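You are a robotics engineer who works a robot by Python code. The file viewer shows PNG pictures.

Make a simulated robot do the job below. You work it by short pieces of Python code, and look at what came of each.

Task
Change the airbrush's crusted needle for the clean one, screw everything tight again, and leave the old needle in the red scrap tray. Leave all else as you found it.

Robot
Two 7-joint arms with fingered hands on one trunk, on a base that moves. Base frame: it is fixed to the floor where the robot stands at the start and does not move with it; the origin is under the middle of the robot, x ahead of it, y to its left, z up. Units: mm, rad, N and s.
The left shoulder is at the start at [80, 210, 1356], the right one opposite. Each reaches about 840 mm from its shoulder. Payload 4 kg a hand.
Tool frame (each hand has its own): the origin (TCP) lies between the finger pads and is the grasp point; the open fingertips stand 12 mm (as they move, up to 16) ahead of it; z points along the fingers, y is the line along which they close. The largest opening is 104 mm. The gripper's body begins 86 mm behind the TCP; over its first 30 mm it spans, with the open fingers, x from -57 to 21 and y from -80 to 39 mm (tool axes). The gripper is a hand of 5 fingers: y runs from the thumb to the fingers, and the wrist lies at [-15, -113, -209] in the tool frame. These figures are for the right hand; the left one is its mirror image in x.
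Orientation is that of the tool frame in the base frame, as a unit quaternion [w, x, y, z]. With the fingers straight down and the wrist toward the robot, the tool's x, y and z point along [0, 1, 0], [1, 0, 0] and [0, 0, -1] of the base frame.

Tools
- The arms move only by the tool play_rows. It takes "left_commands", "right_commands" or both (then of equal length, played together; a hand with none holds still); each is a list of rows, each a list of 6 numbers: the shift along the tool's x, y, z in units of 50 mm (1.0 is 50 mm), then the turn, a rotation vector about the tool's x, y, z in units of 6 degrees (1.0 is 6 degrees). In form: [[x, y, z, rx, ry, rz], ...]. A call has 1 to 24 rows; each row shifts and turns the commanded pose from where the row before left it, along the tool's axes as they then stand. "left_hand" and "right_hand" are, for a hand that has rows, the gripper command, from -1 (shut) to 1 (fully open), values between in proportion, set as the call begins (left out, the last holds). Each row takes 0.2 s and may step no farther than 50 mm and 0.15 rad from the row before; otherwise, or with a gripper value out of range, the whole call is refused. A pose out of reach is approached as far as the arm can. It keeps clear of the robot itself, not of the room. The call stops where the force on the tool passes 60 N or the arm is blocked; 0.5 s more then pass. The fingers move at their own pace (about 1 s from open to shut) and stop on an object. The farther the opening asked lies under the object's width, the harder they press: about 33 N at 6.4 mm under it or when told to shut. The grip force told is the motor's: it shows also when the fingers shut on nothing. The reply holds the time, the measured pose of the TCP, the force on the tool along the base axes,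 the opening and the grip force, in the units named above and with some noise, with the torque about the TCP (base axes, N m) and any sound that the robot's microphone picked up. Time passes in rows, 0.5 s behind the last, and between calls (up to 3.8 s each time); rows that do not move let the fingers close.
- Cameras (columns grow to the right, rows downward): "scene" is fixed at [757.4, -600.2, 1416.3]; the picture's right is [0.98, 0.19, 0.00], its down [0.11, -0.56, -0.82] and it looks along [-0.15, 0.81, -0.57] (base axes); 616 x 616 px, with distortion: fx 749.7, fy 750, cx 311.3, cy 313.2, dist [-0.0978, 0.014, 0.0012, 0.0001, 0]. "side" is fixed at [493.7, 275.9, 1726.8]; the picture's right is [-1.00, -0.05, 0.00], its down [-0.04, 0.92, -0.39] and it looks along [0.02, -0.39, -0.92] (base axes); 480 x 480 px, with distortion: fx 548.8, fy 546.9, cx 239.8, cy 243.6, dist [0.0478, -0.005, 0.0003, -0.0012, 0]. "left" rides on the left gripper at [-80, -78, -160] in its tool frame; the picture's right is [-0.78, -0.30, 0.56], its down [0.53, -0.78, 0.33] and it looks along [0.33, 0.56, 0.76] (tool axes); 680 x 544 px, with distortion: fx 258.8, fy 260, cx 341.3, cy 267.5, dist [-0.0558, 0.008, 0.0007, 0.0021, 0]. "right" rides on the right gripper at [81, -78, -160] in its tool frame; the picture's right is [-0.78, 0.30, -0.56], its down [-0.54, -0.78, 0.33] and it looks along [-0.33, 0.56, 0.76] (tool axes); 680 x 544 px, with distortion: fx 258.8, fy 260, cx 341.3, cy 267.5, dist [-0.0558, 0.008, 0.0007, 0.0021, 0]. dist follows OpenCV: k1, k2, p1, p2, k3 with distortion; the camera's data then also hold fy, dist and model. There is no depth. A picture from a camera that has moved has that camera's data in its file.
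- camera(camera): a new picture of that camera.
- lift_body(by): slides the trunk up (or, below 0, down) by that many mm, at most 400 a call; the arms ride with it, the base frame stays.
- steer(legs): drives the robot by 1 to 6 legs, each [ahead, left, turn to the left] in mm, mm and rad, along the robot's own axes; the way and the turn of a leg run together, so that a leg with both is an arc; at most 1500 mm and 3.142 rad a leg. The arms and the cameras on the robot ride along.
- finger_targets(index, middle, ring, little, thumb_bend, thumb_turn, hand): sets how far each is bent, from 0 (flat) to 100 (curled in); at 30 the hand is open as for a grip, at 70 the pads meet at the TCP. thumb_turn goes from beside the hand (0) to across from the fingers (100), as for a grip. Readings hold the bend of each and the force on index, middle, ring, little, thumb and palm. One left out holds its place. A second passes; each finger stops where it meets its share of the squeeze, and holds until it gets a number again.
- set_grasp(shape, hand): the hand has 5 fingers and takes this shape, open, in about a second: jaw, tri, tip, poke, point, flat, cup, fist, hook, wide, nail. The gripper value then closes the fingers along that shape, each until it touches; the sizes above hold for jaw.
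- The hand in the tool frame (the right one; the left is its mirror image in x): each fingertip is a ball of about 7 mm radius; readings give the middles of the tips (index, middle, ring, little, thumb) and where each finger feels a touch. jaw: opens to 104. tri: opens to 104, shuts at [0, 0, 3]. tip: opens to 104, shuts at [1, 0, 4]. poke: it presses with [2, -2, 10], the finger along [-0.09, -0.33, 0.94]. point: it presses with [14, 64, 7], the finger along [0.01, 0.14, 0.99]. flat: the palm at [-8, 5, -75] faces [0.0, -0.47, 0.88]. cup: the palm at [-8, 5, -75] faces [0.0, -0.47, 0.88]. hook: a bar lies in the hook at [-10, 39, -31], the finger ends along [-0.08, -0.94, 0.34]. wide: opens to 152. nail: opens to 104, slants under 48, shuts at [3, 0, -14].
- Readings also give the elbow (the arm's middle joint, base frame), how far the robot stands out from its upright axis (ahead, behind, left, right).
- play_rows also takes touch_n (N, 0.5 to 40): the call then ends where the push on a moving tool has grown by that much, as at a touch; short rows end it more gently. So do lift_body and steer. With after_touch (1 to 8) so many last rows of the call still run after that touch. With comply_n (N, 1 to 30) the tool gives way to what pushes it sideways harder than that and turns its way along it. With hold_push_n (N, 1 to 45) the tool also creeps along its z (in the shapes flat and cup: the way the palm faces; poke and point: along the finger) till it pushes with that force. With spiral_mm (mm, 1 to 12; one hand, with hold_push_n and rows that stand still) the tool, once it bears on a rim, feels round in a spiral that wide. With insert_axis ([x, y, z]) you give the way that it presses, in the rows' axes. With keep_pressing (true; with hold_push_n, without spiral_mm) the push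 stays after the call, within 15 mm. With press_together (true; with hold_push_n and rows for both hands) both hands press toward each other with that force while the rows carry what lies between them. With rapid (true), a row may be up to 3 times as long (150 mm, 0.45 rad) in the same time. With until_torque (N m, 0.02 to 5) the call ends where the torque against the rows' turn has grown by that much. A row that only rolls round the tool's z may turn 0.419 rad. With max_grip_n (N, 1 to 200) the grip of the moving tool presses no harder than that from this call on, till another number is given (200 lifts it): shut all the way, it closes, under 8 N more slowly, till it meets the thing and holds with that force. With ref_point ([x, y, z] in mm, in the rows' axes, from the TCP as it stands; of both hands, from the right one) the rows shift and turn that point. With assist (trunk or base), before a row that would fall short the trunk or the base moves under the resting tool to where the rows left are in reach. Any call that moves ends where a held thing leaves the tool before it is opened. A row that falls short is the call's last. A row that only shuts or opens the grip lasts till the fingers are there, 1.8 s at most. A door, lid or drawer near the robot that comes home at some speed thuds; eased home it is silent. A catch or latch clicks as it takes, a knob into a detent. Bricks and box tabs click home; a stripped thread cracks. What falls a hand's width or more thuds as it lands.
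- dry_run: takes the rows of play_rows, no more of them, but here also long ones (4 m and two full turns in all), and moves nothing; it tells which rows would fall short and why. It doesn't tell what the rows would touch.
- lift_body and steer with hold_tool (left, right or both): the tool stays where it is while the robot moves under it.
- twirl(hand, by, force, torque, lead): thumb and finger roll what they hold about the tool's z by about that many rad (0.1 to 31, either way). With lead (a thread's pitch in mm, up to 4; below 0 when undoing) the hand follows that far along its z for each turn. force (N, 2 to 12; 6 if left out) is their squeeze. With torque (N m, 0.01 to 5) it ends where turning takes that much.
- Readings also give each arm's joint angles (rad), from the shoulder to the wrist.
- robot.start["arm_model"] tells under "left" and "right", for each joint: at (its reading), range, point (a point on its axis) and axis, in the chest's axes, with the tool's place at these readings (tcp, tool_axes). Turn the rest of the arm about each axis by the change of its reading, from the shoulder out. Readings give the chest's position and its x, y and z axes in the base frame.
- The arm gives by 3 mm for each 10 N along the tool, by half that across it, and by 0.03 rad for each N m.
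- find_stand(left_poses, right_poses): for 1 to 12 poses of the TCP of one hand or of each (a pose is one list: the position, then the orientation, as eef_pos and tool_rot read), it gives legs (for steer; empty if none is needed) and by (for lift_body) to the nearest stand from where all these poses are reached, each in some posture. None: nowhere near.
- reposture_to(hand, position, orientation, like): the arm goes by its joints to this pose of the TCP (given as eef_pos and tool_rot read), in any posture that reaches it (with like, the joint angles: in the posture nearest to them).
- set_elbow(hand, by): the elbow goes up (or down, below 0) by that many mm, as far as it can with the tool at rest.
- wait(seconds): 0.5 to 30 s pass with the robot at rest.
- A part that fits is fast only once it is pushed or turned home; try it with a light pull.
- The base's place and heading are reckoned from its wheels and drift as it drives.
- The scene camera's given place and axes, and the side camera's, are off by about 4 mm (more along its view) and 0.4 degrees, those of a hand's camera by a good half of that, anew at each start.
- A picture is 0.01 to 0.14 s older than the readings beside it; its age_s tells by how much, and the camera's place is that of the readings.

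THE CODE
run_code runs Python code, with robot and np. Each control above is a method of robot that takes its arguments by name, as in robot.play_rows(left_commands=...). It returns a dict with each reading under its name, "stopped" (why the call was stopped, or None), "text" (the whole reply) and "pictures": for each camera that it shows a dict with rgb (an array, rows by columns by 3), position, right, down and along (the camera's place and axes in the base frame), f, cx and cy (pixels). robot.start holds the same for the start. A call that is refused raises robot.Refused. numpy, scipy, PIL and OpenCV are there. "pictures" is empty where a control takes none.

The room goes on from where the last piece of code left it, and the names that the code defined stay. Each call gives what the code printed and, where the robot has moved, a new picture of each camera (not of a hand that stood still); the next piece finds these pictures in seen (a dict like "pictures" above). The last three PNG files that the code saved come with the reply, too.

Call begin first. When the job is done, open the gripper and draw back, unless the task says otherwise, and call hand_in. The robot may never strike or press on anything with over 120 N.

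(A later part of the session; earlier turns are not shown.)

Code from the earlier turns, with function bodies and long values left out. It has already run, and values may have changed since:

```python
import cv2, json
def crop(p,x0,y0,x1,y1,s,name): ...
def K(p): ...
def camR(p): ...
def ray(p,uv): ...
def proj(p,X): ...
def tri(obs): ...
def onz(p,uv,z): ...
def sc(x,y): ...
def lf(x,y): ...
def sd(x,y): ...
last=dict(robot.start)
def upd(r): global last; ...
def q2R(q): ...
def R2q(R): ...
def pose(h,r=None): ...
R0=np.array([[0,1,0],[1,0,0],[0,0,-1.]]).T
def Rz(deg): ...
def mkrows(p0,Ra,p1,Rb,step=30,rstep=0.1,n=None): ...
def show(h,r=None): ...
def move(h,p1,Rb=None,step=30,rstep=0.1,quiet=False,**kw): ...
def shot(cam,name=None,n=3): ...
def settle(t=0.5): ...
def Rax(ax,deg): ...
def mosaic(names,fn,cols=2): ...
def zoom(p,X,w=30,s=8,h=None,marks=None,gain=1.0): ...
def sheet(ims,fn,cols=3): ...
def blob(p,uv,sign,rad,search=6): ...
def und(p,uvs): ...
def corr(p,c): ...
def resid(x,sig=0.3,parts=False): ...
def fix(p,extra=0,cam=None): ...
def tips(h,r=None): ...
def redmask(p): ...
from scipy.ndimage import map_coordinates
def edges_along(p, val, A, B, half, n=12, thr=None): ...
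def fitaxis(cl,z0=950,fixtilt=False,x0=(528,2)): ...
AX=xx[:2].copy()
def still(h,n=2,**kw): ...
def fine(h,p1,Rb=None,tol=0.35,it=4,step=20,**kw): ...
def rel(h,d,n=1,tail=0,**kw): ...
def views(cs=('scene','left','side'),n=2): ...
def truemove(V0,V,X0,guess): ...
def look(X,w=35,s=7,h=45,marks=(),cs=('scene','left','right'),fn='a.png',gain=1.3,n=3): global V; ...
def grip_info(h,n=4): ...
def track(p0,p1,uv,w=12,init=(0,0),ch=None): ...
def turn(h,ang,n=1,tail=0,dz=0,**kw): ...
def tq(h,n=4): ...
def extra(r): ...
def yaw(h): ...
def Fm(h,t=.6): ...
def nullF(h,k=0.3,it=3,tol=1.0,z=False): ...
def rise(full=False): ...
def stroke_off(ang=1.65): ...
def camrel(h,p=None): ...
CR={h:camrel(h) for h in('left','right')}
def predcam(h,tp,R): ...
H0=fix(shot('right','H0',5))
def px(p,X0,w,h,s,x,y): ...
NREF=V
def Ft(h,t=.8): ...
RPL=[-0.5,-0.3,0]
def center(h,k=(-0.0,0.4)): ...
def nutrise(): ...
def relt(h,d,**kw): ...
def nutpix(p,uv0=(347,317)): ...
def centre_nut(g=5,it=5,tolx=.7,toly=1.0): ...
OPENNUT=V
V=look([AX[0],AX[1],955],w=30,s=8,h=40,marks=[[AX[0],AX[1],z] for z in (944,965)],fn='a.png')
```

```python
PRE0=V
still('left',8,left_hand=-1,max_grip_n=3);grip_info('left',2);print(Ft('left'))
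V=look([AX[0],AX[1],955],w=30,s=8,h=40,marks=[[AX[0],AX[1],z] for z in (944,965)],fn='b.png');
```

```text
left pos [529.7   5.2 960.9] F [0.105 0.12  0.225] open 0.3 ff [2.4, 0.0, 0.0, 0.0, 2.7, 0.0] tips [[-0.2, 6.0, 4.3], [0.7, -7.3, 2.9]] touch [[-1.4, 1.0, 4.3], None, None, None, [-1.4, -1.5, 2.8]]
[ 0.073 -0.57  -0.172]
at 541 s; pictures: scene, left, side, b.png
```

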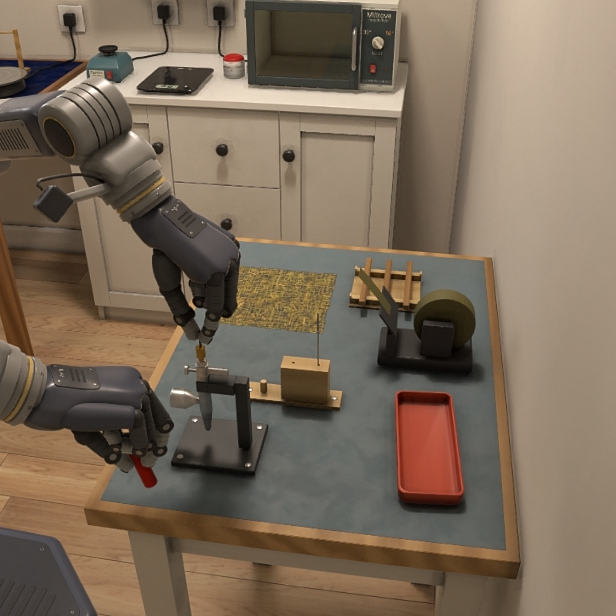

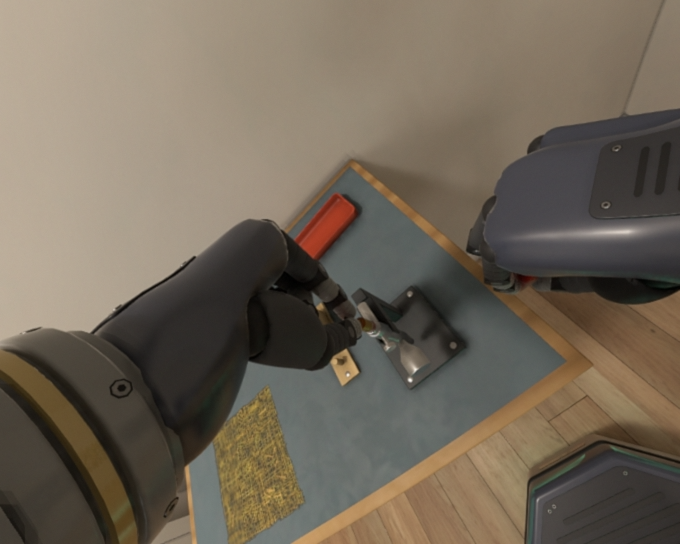

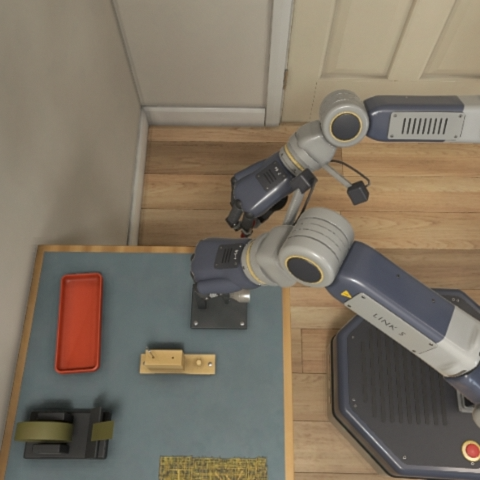

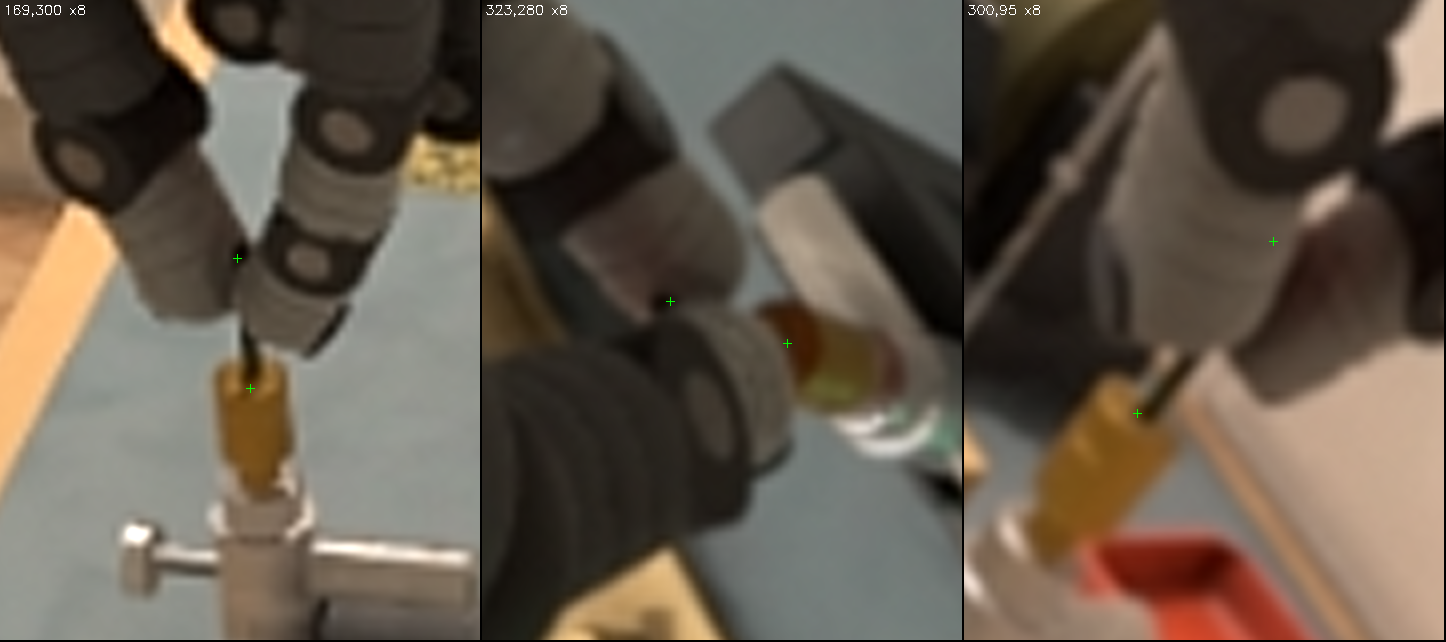

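```python
still('left',5,left_hand=-1,max_grip_n=5);grip_info('left',1);print(Ft('left'))
ims=[]
for i in range(3):
    r=rel('left',(0,0,2.5),n=2);grip_info('left',1);print(Ft('left'),extra(r))
    V=views(('scene','right'),2);ims+=[zoom(c,[AX[0],AX[1],955],25,7,35,gain=1.4) for c in V]
    if np.linalg.norm(last['left_mean force'])>2.5: break
sheet(ims[0::2]+ims[1::2],'a.png',len(ims)//2)
```

```text
left pos [529.7   5.2 960.8] F [-0.44  0.36  0.04] open 0.0 ff [3.9, 0.1, 0.0, 0.0, 4.3, 0.0] tips [[-3.2, 5.4, 3.9], [0.3, -7.3, 2.9]] touch [[-0.3, 1.1, 3.2], None, None, None, [-0.4, -0.8, 3.0]]
[ 0.16  -0.89  -0.083]
left pos [529.7   4.5 963. ] F [-0.05  0.12 -2.06] open 0.0 ff [3.7, 0.0, 0.0, 0.0, 3.9, 0.0] tips [[-3.2, 5.4, 3.9], [0.3, -7.3, 2.9]] touch [[-0.6, 0.9, 3.7], None, None, None, [-1.0, -0.8, 3.2]]
[ 0.117 -0.127  2.139] []
left pos [530.2   3.6 964.9] F [ 0.31 -0.16 -2.93] open 0.0 ff [3.9, 0.1, 0.0, 0.0, 3.7, 0.1] tips [[-3.2, 5.4, 3.9], [0.3, -7.3, 2.9]] touch [[-1.6, 1.3, 3.9], None, None, None, [-1.3, -0.7, 3.1]]
[-0.625  0.152  2.602] []
at 547 s; pictures: scene, left, side, a.png
```

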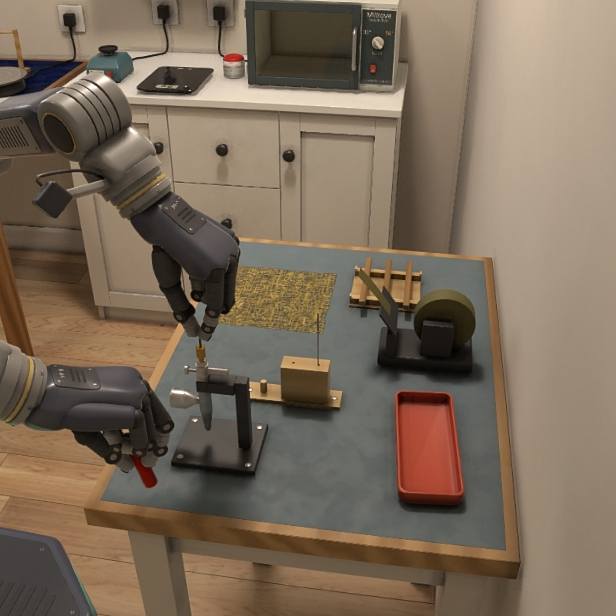

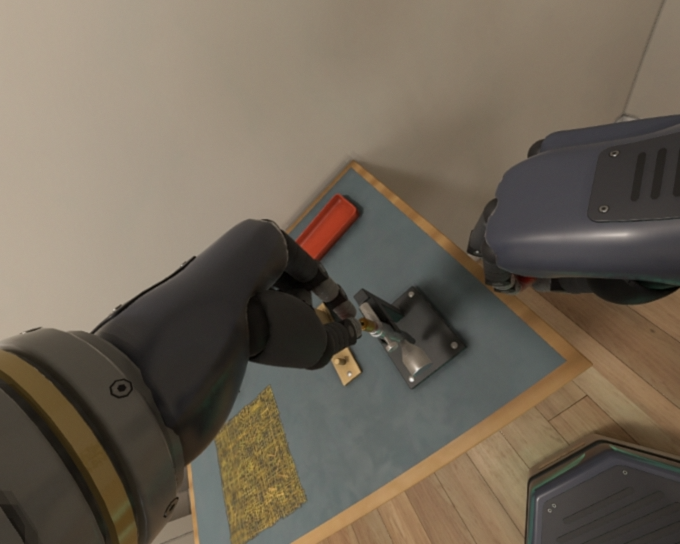

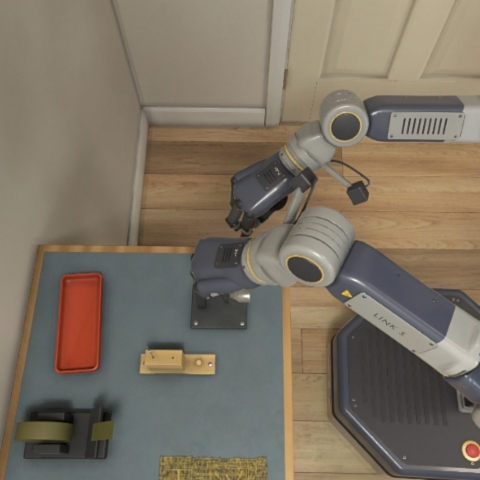

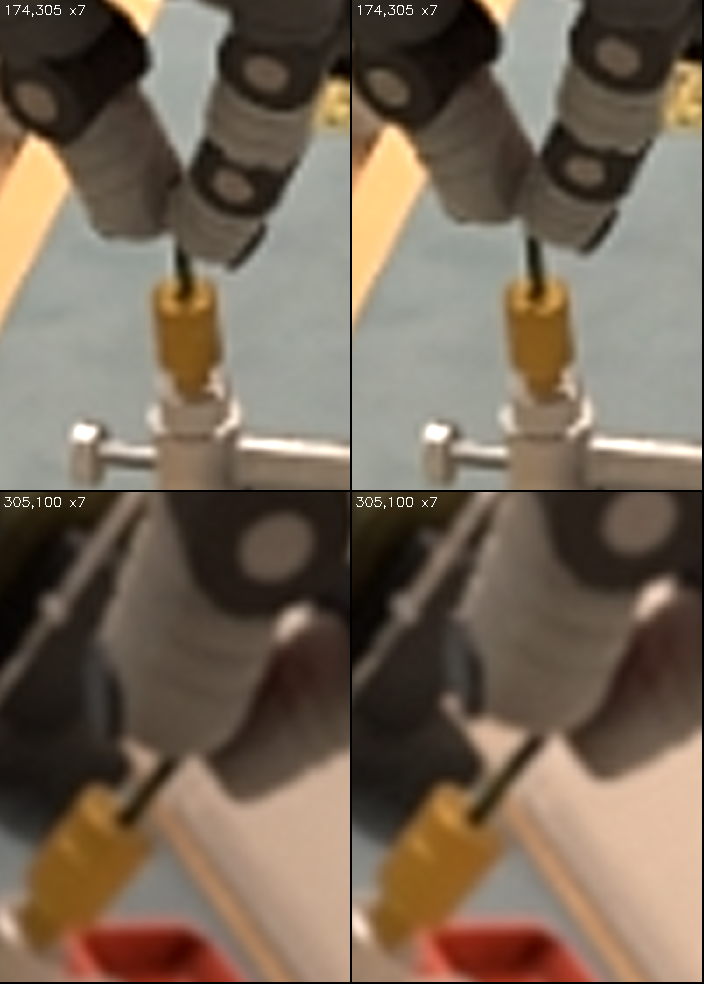

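```python
still('left',6,left_hand=-0.7,max_grip_n=4);grip_info('left',1)
V=views(('scene','left','right'),4)
sheet([zoom(c,[AX[0],AX[1],955],25,8,30,gain=1.4,marks=[[AX[0],AX[1],z] for z in (944,965)]) for c in (OPENNUT[0],V[0],OPENNUT[2],V[2])],'a.png',4)
```

```text
left pos [530.2   5.3 966.5] F [-0.14  0.23 -0.2 ] open 17.0 ff [0.0, 0.1, 0.0, 0.0, 0.0, 0.0] tips [[-0.8, 15.0, 4.2], [-0.1, -16.4, 2.8]] touch None
at 550 s; pictures: scene, left, side, a.png
```

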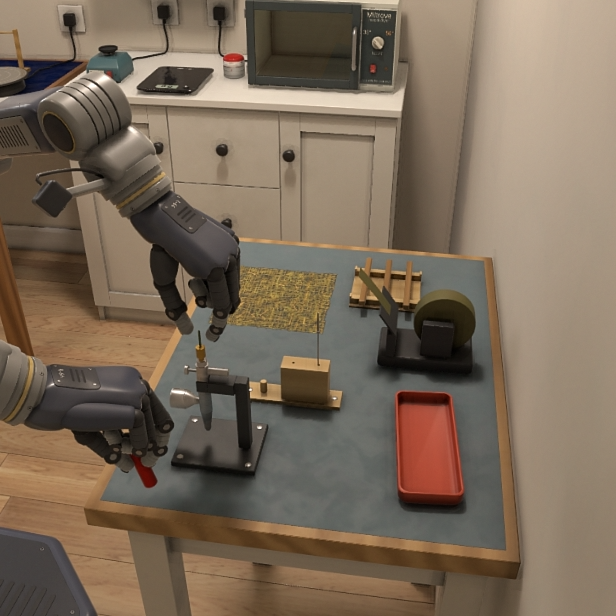

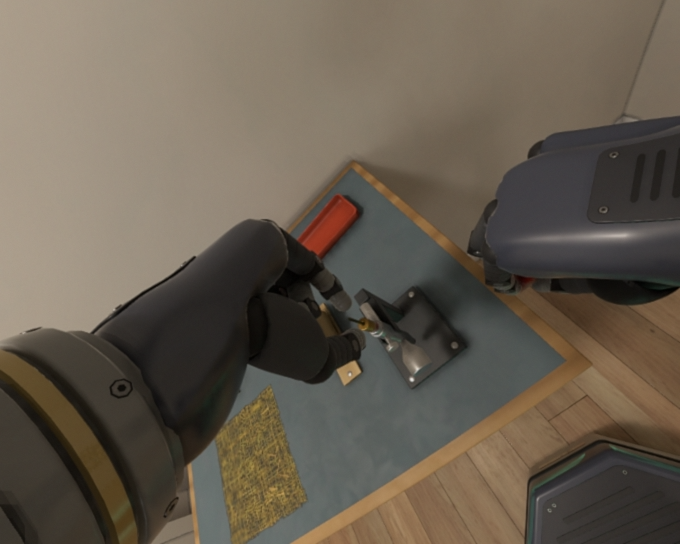

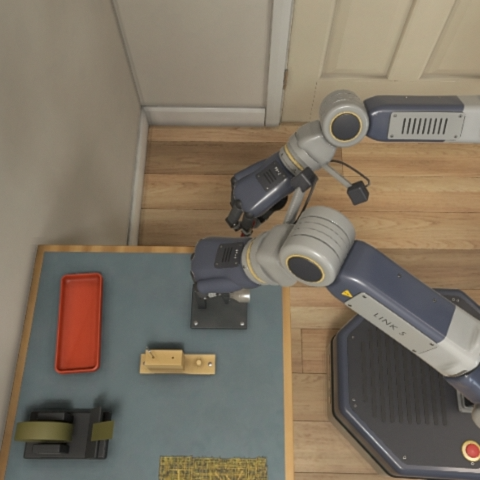

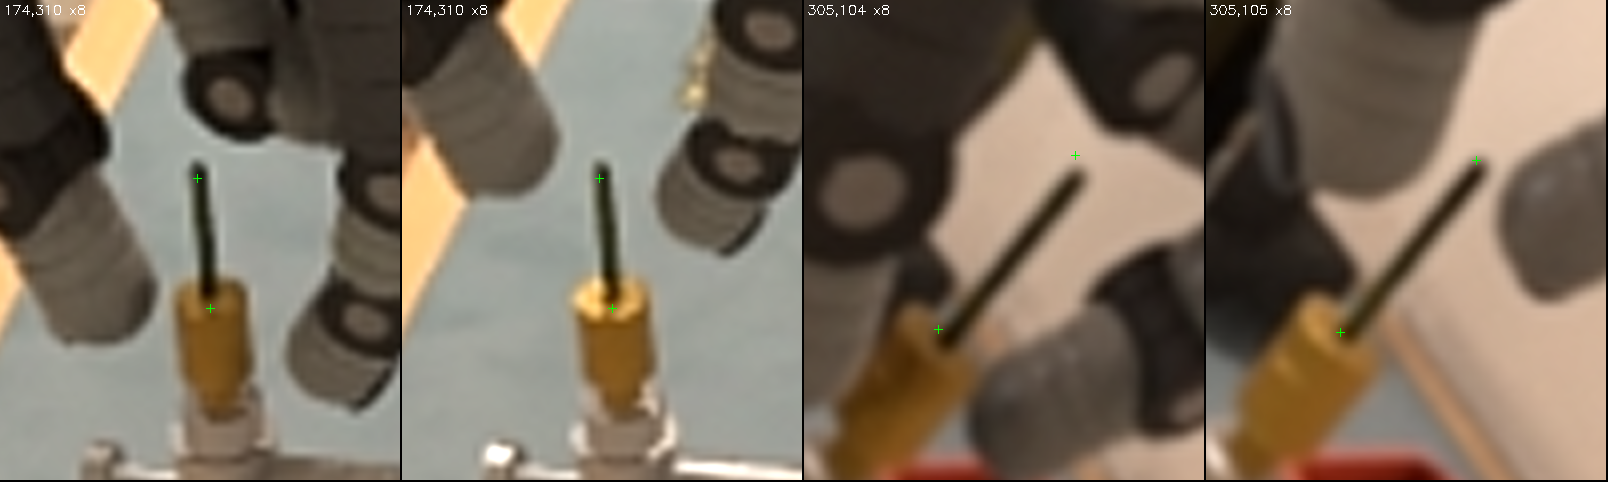

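```python
rel('left',(0,0,45),n=3)
move('left',(540,187,1000),Rax([1,0,0],-30)@Rz(-20)@R0,step=25)
move('left',(540,187,960),Rax([1,0,0],-30)@Rz(-20)@R0,step=25);settle(1)
V=views(('scene','left','right'),8)
def nutmeas(V,REFV=None):
    REFV=REFV or NREF
    for a,b in zip(REFV,V):
        d=proj(a,[AX[0],AX[1],945])-proj(a,[AX[0],AX[1],944]);ini=proj(b,[AX[0],AX[1],944])-proj(a,[AX[0],AX[1],944])
        w=4 if a['cam']=='scene' else 6
        tn=track(a,b,proj(a,[AX[0],AX[1],943]),w,ini,ch=(1,0,-1));tt=track(a,b,proj(a,[AX[0],AX[1],966]),w,ini);tb=track(a,b,proj(a,[AX[0],AX[1],915]),w+2,ini)
        print(a['cam'],'nut',tn,'tail',tt,'body',tb,'nut rise mm',((tn-tb)@d/(d@d)).round(2),'tail rise',((tt-tb)@d/(d@d)).round(2))
nutmeas(V)
sheet([zoom(c,[AX[0],AX[1],940],16,12,24,gain=1.4) for c in (NREF[0],NREF[1],NREF[2],V[0],V[1],V[2])],'a.png',3)
```

```text
left t 553.3 pos [539.9 185.4 998.3] rot [-29.83  -4.94 -19.78] F [0.1, 0.5, -0.9] open 17.0 grip 0.0 stopped None
left t 554.2 pos [539.6 189.  959.6] rot [-29.31  -5.43 -19.35] F [0.3, -0.4, 0.3] open 17.0 grip 0.0 stopped None
scene nut [ 0.06  -0.076] tail [0.269 0.044] body [ 0.007 -0.002] nut rise mm 0.09 tail rise -0.09
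left nut [ 1.331 -0.103] tail [ 1.587 -0.012] body [ 1.266 -0.319] nut rise mm -0.21 tail rise -0.2
right nut [-0.07   0.054] tail [ 0.033 -0.124] body [0.009 0.064] nut rise mm -0.03 tail rise 0.13
at 555 s; pictures: scene, left, side, a.png
```

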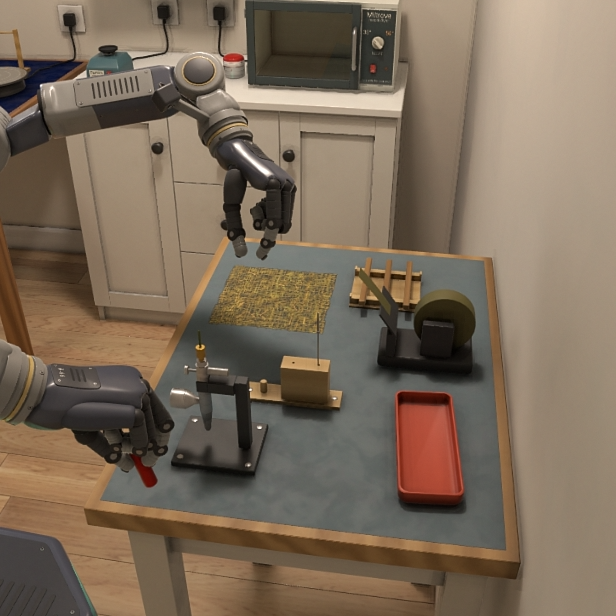

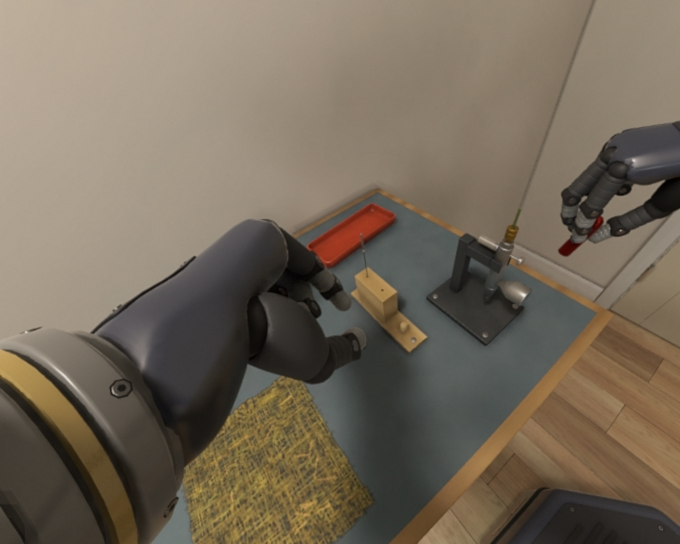

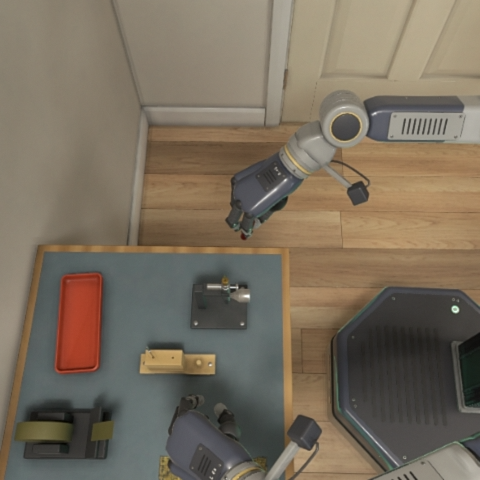

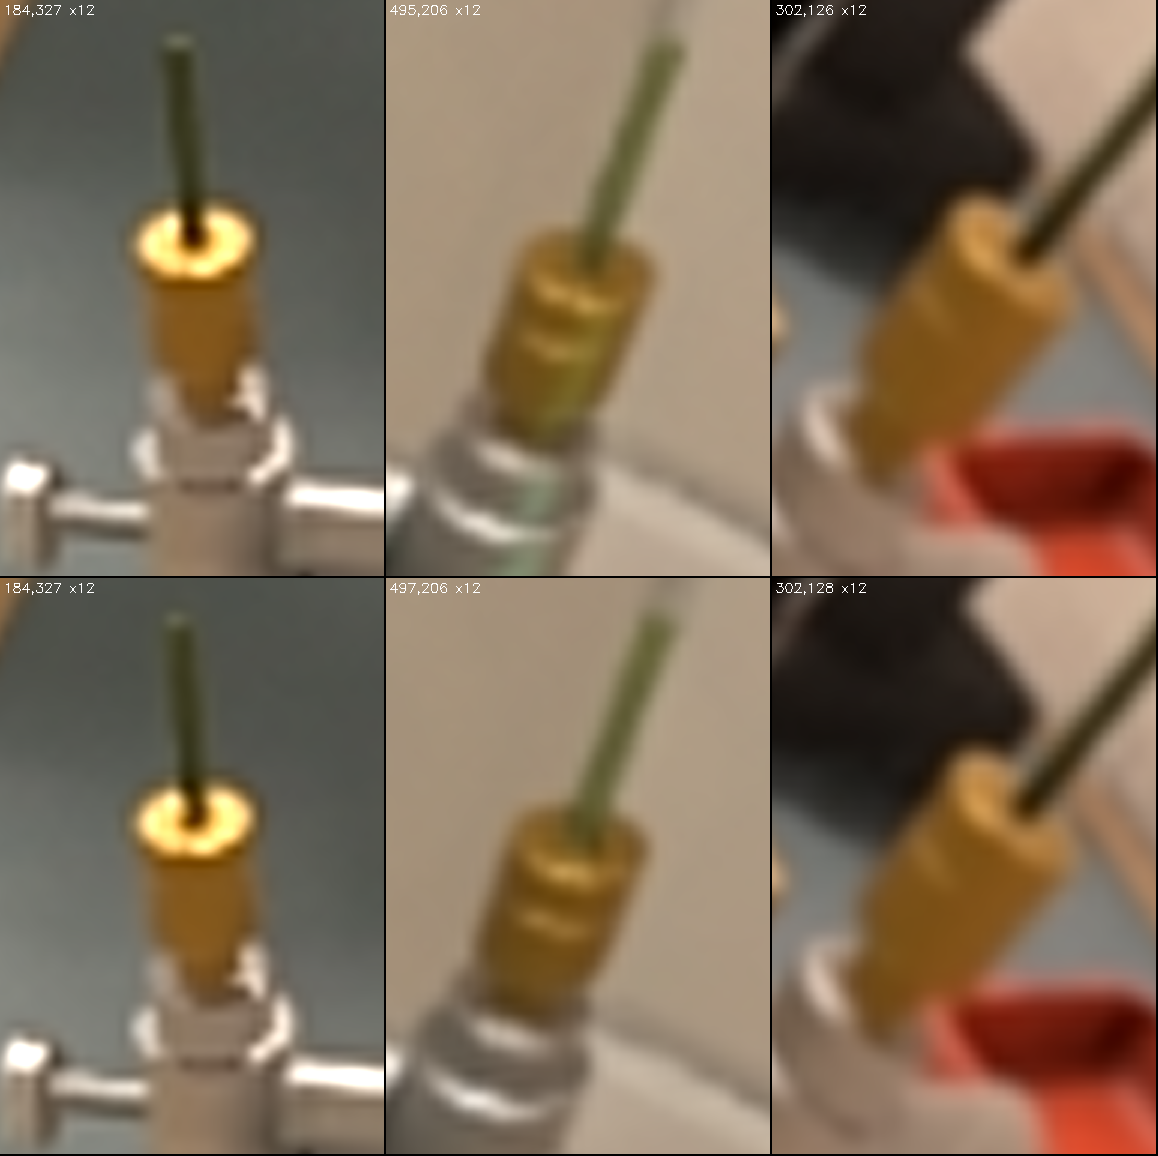

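```python
sheet([zoom(c,(330,318),36,7,30,gain=1.5) for c in (H0,NREF[2],OPENNUT[2],V[2])],'a.png',2)
for c in (NREF[2],OPENNUT[2],V[2]): print(c['read']['time'],track(H0,c,(350,312),7,ch=(1,-1,0)),track(H0,c,(310,326),7,ch=(1,-1,0)))
grip_info('right',1)
```

```text
413.6 [-2.541  0.108] [0.861 1.971]
521.6 [-2.199 -0.876] [0.706 5.098]
555.2 [-2.536  0.034] [0.955 3.778]
right pos [ 497.2 -113.5  891.2] F [-0.06  0.07  0.05] open 2.7 ff [4.3, 3.1, 0.1, 0.0, 4.9, 0.0] tips [[9.4, 7.0, 4.7], [0.1, -12.8, 3.5]] touch [[6.1, 2.3, 3.8], [-4.7, 3.4, 4.0], None, None, [-0.1, -7.6, 3.1]]
at 556 s; pictures: scene, side, a.png
```

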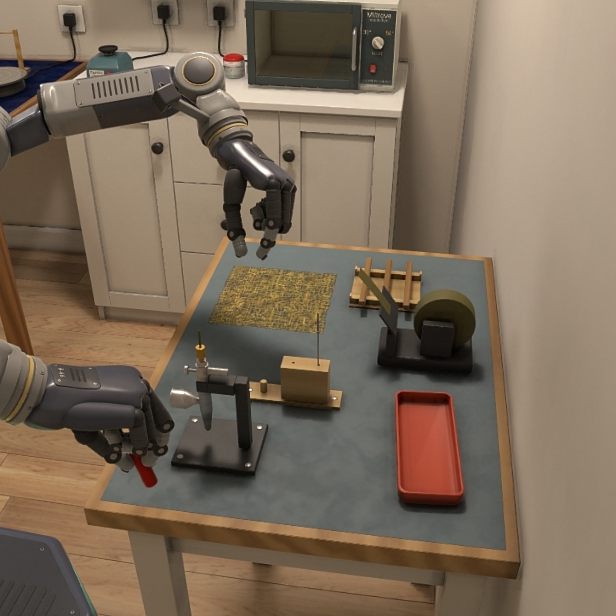

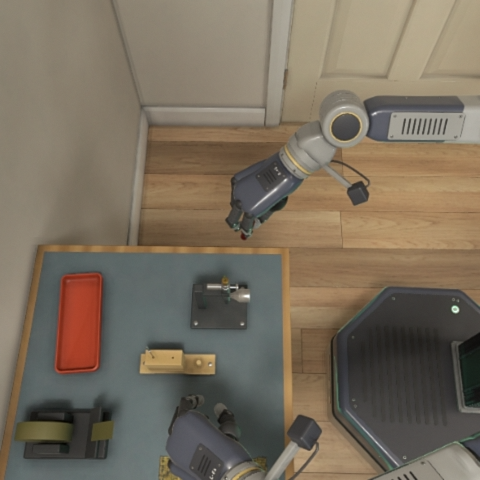

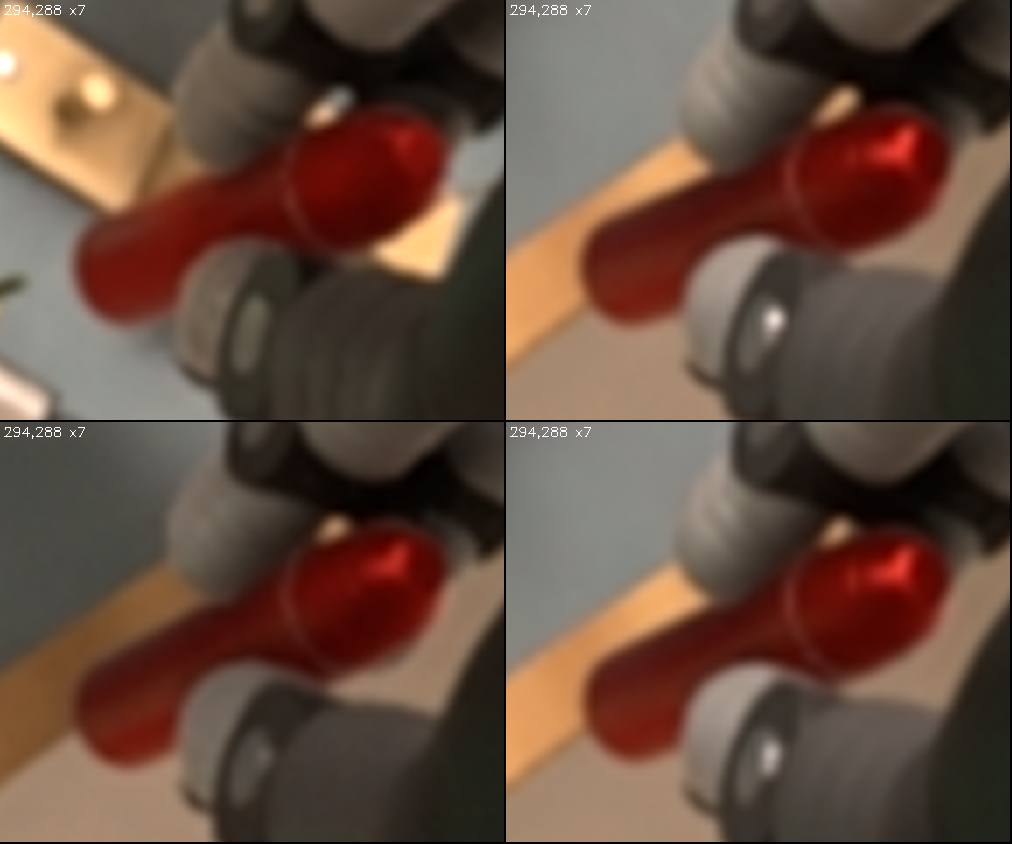

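```python
HB=V[2]
move('left',(535,90,1030),Rz(-78)@R0,step=25)
move('left',(529.3,3,1000),Rz(-78)@R0,step=15,left_hand=-0.62,max_grip_n=200);settle()
move('left',(529.3,3,941.6),Rz(-78)@R0,step=8,touch_n=3);settle();show('left')
print('free',tq('left',20))
J=np.array([proj(CR['left'][2],CR['left'][2]['poseL'][0]+CR['left'][2]['poseL'][1]@np.array([-.5,0,3])+CR['left'][2]['poseL'][1]@d)-proj(CR['left'][2],CR['left'][2]['poseL'][0]+CR['left'][2]['poseL'][1]@np.array([-.5,0,3])) for d in np.eye(3)]).T
print(J)
def vis_centre(target=(349.1,320.1),it=4,tol=.6):
    for i in range(it):
        u=nutpix(shot('left',n=2));d=np.linalg.solve(J[:,:2],u-np.array(target));print(' vis',u.round(2),d.round(2),pose('left')[0])
        if np.linalg.norm(d)<tol: break
        relt('left',np.r_[np.clip(d,-3,3)*.8,0],tail=2)
vis_centre()
print(centre_nut())
```

```text
left t 558.4 pos [ 534.6   91.6 1032.2] rot [  0.09   0.09 -77.95] F [0.3, 0.5, 0.3] open 17.0 grip 0.0 stopped None
left t 560.1 pos [ 530.     0.7 1002.1] rot [  0.09   0.09 -77.83] F [-0.2, -0.4, -0.7] open 19.9 grip 0.1 stopped None
left t 563.4 pos [528.6   2.  942.1] rot [ -0.18   0.18 -78.41] F [0.7, -0.1, -0.6] open 19.9 grip 0.1 stopped None
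left t 563.9 pos [528.6   2.  942.1] rot [ -0.09   0.09 -78.41] F [0.2, -0.1, 0.8] open 19.9 grip 0.2 stopped None
free (array([-0.002, -0.002, -0.001]), array([ 0.04, -0.08, -0.01]))
[[-1.055 -0.408  0.721]
 [ 0.623 -1.192  0.248]]
 vis [348.64 321.4 ] [ 0.72 -0.72] [528.6   2.  942.2]
 vis [348.89 321.  ] [ 0.41 -0.54] [528.6   3.3 942.2]
 vis [348.57 320.88] [ 0.62 -0.32] [528.5   3.3 942.1]
 vis [349.55 319.39] [-0.54  0.32] [529.7   3.4 941.4]
 pix [349.52 319.49] F [-0.09  1.33 -0.47] ff 3.1 1.9 touch ([-1.2, 5.1, 4.2], [0.6, -4.6, 2.6]) [529.7   3.  941.5]
 pix [349.35 320.94] F [-0.71 -1.3  -0.65] ff 2.8 4.2 touch ([-1.4, 4.1, 5.4], [0.6, -5.6, 4.2]) [529.1   2.5 941.6]
 pix [350.63 319.36] F [ 0.96  0.56 -0.26] ff 4.3 3.9 touch ([-2.4, 4.5, 4.5], [-0.9, -5.1, 2.0]) [530.    3.  941.4]
 pix [350.16 320.25] F [-0.07  1.59 -0.02] ff 5.2 3.5 touch ([-1.4, 4.2, 3.5], [0.4, -6.3, 3.0]) [529.3   2.  941. ]
 pix [349.84 320.39] F [ 0.05 -0.07 -0.22] ff 2.6 2.6 touch ([-1.0, 4.2, 3.7], [0.9, -5.7, 2.7]) [529.3   3.  942.3]
True
at 603 s; pictures: scene, left, side
```

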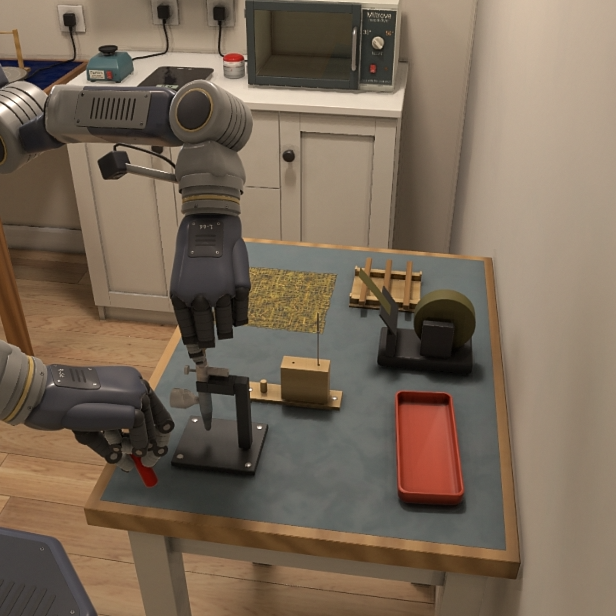

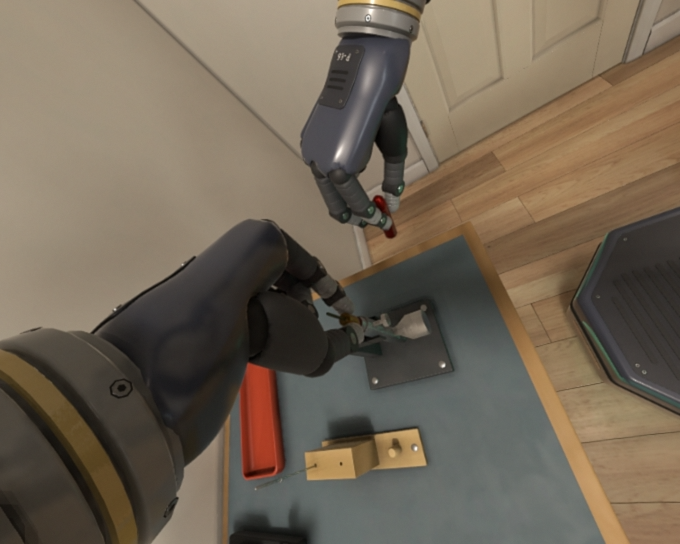

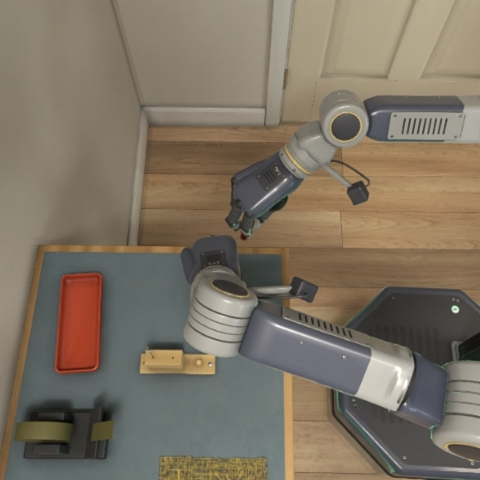

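```python
still('left',8,left_hand=-1,max_grip_n=13);grip_info('left',2)
def stepturn(h,ang,n,rp,navg=12,fmax=5):
    for i in range(n):
        r=turn(h,ang,2,ref_point=rp);T,F_=tq(h,navg);ff=last[h+'_finger forces']
        print(round(yaw(h)),'Tz',T[2],'F',(pose(h)[1].T@F_).round(1),pose(h)[0],'ff',ff[0],ff[1],ff[4],'tips',np.array(last[h+'_fingertips'])[[0,4],:2].tolist(),r['stopped'],extra(r))
        if np.linalg.norm(F_)>fmax or ff[4]<2: print('abort');return False
    return True
stepturn('left',-0.15,7,RPL)
```

```text
left pos [528.2   2.  943.1] F [-0.415 -0.88   0.205] open 5.5 ff [5.5, 0.0, 0.0, 0.0, 4.9, 0.0] tips [[-1.0, 8.7, 3.8], [0.2, -10.7, 2.5]] touch [[0.2, 3.5, 3.8], None, None, None, [0.9, -5.9, 3.6]]
-70 Tz 0.01 F [ 0.2  0.3 -0.5] [529.6   3.3 940.9] ff 7.5 0.0 7.2 tips [[-1.6, 8.6], [-0.8, -10.6]] None []
-61 Tz -0.009 F [-0.5  0.3 -0.3] [529.7   3.6 940.8] ff 11.7 0.0 11.3 tips [[-0.9, 7.8], [-0.1, -10.0]] None []
-53 Tz -0.007 F [-5.6  3.1 -0.8] [526.9   0.4 942.3] ff 0.0 0.0 0.0 tips [[-2.7, 5.4], [-6.3, 2.9]] None []
abort
at 627 s; pictures: scene, left, side
```

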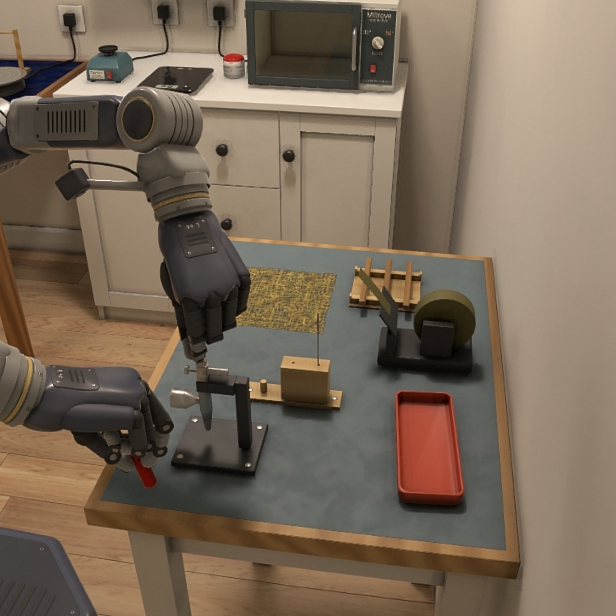

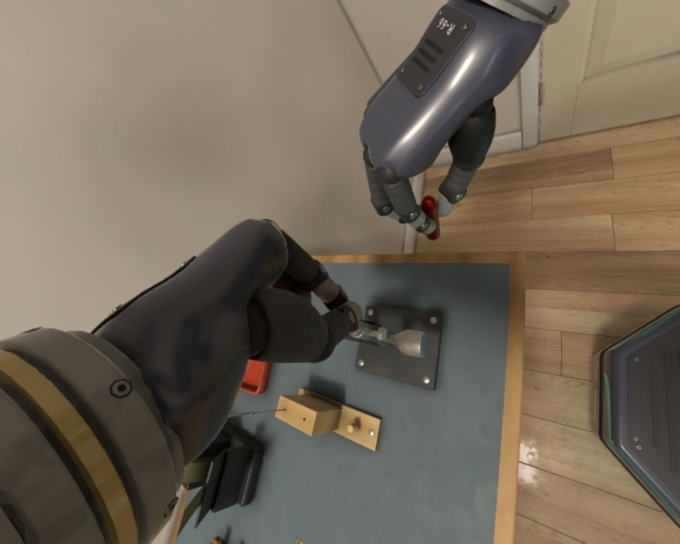

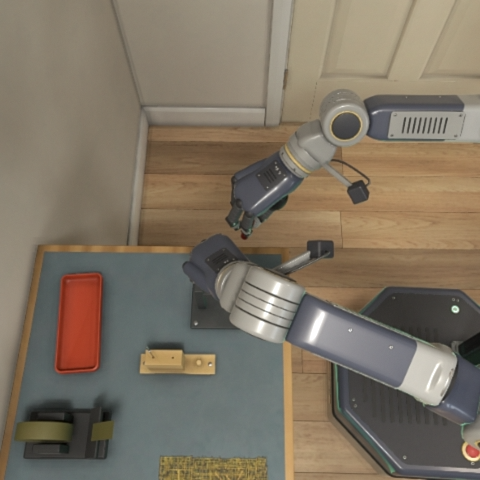

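```python
still('left',6,left_hand=-0.6,max_grip_n=200);grip_info('left',1)
turn('left',0.44,4,tail=2,ref_point=RPL);show('left')
vis_centre((349.6,320.3),tol=.7)
for k in range(2):
    if not centre_nut(g=4,tolx=.7,toly=1.3): break
    for j in range(3):
        r=turn('left',-0.4,4,dz=-.04,ref_point=RPL);T,F_=tq('left',8);print(round(yaw('left')),T,(pose('left')[1].T@F_).round(1),last['left_finger forces'],np.array(last['left_fingertips'])[[0,4],:2].tolist(),r['stopped'],extra(r))
    still('left',4,left_hand=-0.62,max_grip_n=200)
    if k==0: turn('left',1.2,8,tail=2,ref_point=RPL);show('left');vis_centre((349.6,320.3),tol=.7)
V=views(('scene','left','right'),4)
nutmeas([V[0],V[2]],[OPENNUT[0],OPENNUT[2]])
sheet([zoom(c,[AX[0],AX[1],945],25,8,30,gain=1.4) for c in (OPENNUT[0],V[0],OPENNUT[2],V[2])],'a.png',4)
```

```text
left pos [526.7  -1.8 941.2] F [-0.21  0.07  0.14] open 20.5 ff [0.1, 0.0, 0.0, 0.0, 0.0, 0.0] tips [[0.8, 16.8, 3.9], [-0.2, -18.1, 2.7]] touch None
left t 632.1 pos [530.1   2.9 941.9] rot [ -0.26   0.09 -77.6 ] F [-0.1, 0.3, 0.4] open 20.5 grip 0.1 stopped None
 vis [350.03 320.34] [-0.33 -0.2 ] [530.1   2.9 941.9]
 pix [350.07 320.36] F [-0.23 -0.02  0.13] ff 3.2 3.2 touch ([-1.8, 3.8, 5.4], [1.1, -6.0, 3.5]) [529.9   2.9 941.8]
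-55 [ 0.002 -0.008 -0.023] [-0.2  1.  -1.3] [5.0, 0.1, 0.0, 0.0, 4.2, 0.1] [[-0.4, 8.9], [-0.3, -11.0]] None []
-32 [-0.01  -0.015 -0.006] [-2.   0.4 -0.1] [4.9, 0.0, 0.0, 0.0, 3.7, 0.0] [[-2.0, 8.7], [0.3, -11.4]] None []
-9 [-0.012 -0.014 -0.02 ] [-0.8  0.9 -0.1] [4.8, 0.1, 0.1, 0.1, 3.8, 0.0] [[-1.2, 8.4], [0.3, -11.4]] None []
left t 655.4 pos [528.4   1.7 942.6] rot [ -0.18  -0.18 -77.6 ] F [0.9, -1.4, -0.2] open 16.5 grip 0.0 stopped None
 vis [349.07 319.7 ] [0.26 0.64] [528.4   1.7 942.6]
 pix [349.11 319.72] F [-0.32  1.52 -0.2 ] ff 4.9 3.3 touch ([-1.6, 3.6, 4.9], [1.5, -5.2, 2.7]) [529.2   2.4 941.1]
 pix [350.08 321.49] F [-0.43 -0.92 -0.19] ff 3.8 4.7 touch ([-1.5, 4.0, 4.3], [0.7, -5.7, 3.1]) [529.4   1.8 940.8]
-55 [-0.004 -0.006 -0.021] [-0.3 -0.5 -0.5] [3.6, 0.0, 0.0, 0.0, 4.1, 0.0] [[-0.6, 7.9], [-0.3, -12.1]] None []
-32 [ 0.001  0.018 -0.002] [-2.1  0.  -0. ] [4.3, 0.0, 0.0, 0.1, 4.0, 0.0] [[-3.1, 8.0], [-0.7, -11.3]] None []
-9 [-0.016 -0.012 -0.002] [-1.4  0.4 -1. ] [4.4, 0.0, 0.0, 0.1, 3.6, 0.0] [[-2.2, 8.6], [-1.8, -11.4]] None []
scene nut [ 0.045 -0.571] tail [0.177 0.127] body [ 0.041 -0.001] nut rise mm 0.74 tail rise -0.18
right nut [0.093 0.005] tail [-0.183  0.393] body [0.048 0.007] nut rise mm 0.02 tail rise -0.36
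at 682 s; pictures: scene, left, side, a.png
```

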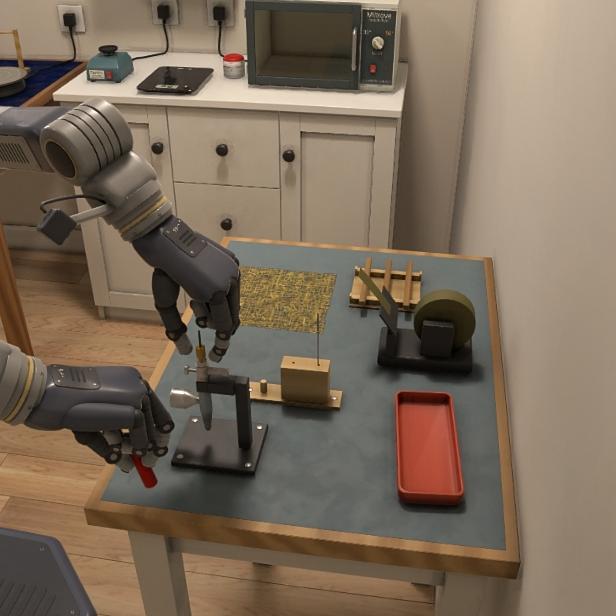

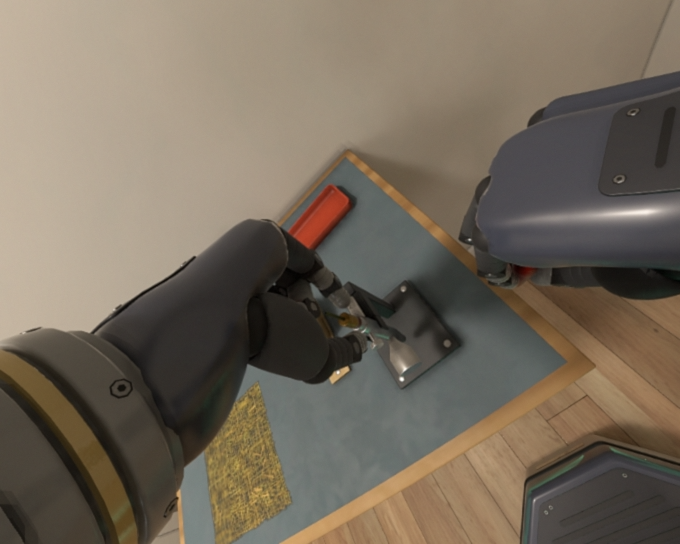

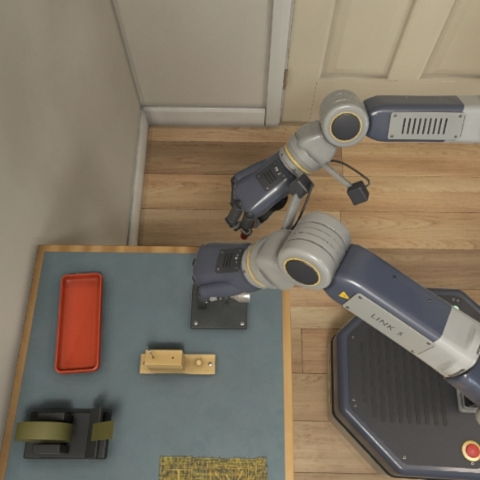

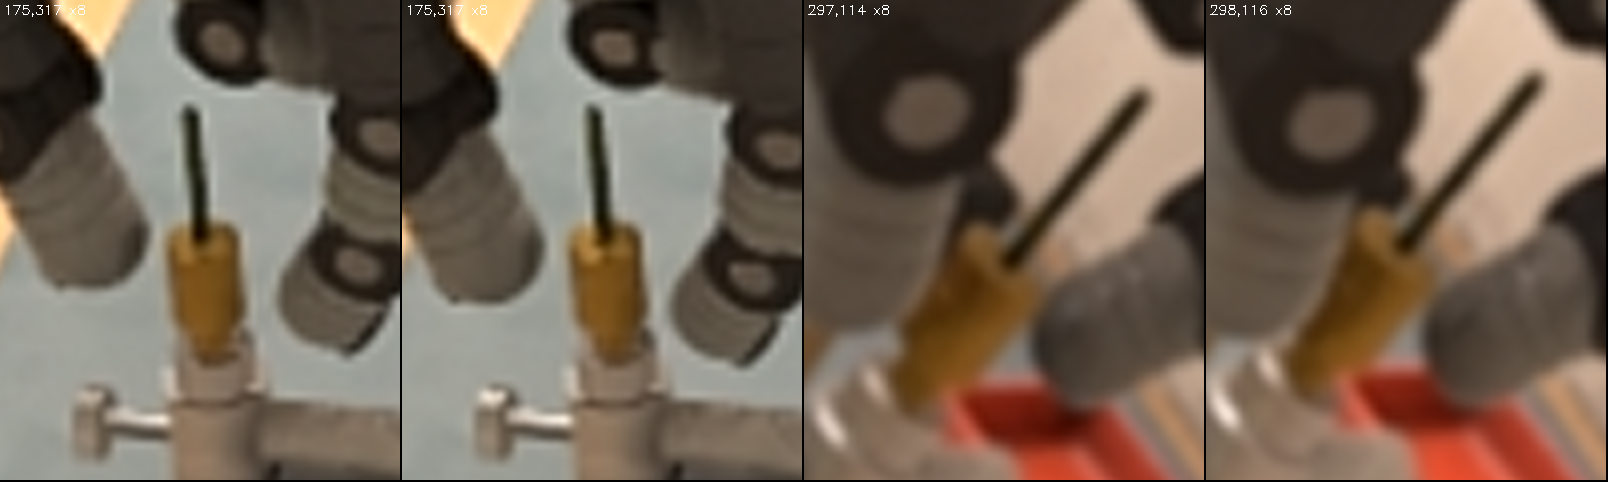

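```python
import matplotlib; matplotlib.use('Agg'); import matplotlib.pyplot as plt
def prof(p,ref,off=(0,0),lat=(-3,-2.5,2.5,3),z=np.arange(915,970,.1)):
    d=np.cross([0,0,1],np.array([AX[0],AX[1],940])-ref['position']);d/=np.linalg.norm(d);out=[]
    for l in lat:
        uv=proj(ref,np.c_[np.full(len(z),AX[0]),np.full(len(z),AX[1]),z]+l*d)+off
        out.append([map_coordinates(p['rgbf'][...,c],[uv[:,1],uv[:,0]],order=3) for c in range(3)])
    return z,np.mean(out,0)
fig,ax=plt.subplots(2,1,figsize=(14,9))
NOW=V
for nm,p in [('NREF',NREF[0]),('OPEN',OPENNUT[0]),('now',V[0])]:
    z,f=prof(p,NREF[0]);ax[0].plot(z,f[2]/f[0],label=nm)
for nm,p in [('NREF',NREF[2]),('OPEN',OPENNUT[2]),('HB',HB),('now',V[2])]:
    off=track(NREF[2],p,proj(NREF[2],[AX[0]-20,AX[1],905]),10);print(off)
    z,f=prof(p,NREF[2],off+np.array([1.5,1.2]));ax[1].plot(z,f[2]/f[0],label=nm)
for a in ax:a.legend();a.grid();a.set_xlim(920,955)
plt.savefig('a.png')
```

```text
Traceback (most recent call last):
  File "code50", line 2, in <module>
    import matplotlib; matplotlib.use('Agg'); import matplotlib.pyplot as plt
    ^^^^^^^^^^^^^^^^^
ModuleNotFoundError: No module named 'matplotlib'
at 682 s; pictures: none, as the robot has not moved
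```

```python
def prof(p,ref,off=(0,0),lat=(-3,-2.5,2.5,3),z=np.arange(915,970,.1)):
    d=np.cross([0,0,1],np.array([AX[0],AX[1],940])-ref['position']);d/=np.linalg.norm(d);out=[]
    for l in lat:
        uv=proj(ref,np.c_[np.full(len(z),AX[0]),np.full(len(z),AX[1]),z]+l*d)+off
        out.append([map_coordinates(p['rgbf'][...,c],[uv[:,1],uv[:,0]],order=3) for c in range(3)])
    return z,np.mean(out,0)
def plot(curves,xl,W=1400,H=400):
    im=np.full((H,W,3),255,np.uint8);cols=[(255,0,0),(0,150,0),(0,0,255),(0,0,0),(200,0,200),(0,180,180)]
    lo=min(y[(x>xl[0])&(x<xl[1])].min() for _,x,y in curves);hi=max(y[(x>xl[0])&(x<xl[1])].max() for _,x,y in curves)
    for g in range(int(xl[0]),int(xl[1])+1):
        X=int((g-xl[0])/(xl[1]-xl[0])*W);cv2.line(im,(X,0),(X,H),(225,225,225),1)
        if g%5==0: cv2.putText(im,str(g),(X,H-4),0,.4,(0,0,0))
    for i,(n,x,y) in enumerate(curves):
        P_=np.c_[(x-xl[0])/(xl[1]-xl[0])*W,H-15-(y-lo)/(hi-lo)*(H-30)];cv2.polylines(im,[(P_*16).astype(np.int32)],False,cols[i],1,cv2.LINE_AA,4);cv2.putText(im,n,(5,15+15*i),0,.5,cols[i])
    return im
NOW=V;c1=[];c2=[]
for nm,p in [('NREF',NREF[0]),('OPEN',OPENNUT[0]),('now',V[0])]:
    z,f=prof(p,NREF[0]);c1.append((nm,z,f[2]))
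for nm,p in [('NREF',NREF[2]),('OPEN',OPENNUT[2]),('now',V[2]),('HB',HB)]:
    off=track(NREF[2],p,proj(NREF[2],[AX[0]-20,AX[1],905]),10);print(off)
    z,f=prof(p,NREF[2],off+np.array([1.5,1.2]));c2.append((nm,z,f[2]/f[0]))
sheet([plot(c1,(920,955)),plot(c2,(920,955))],'a.png',1)
```

```text
[0. 0.]
[-0.311 -0.353]
[-0.274 -0.358]
[0.017 0.013]
at 682 s; pictures: a.png
```

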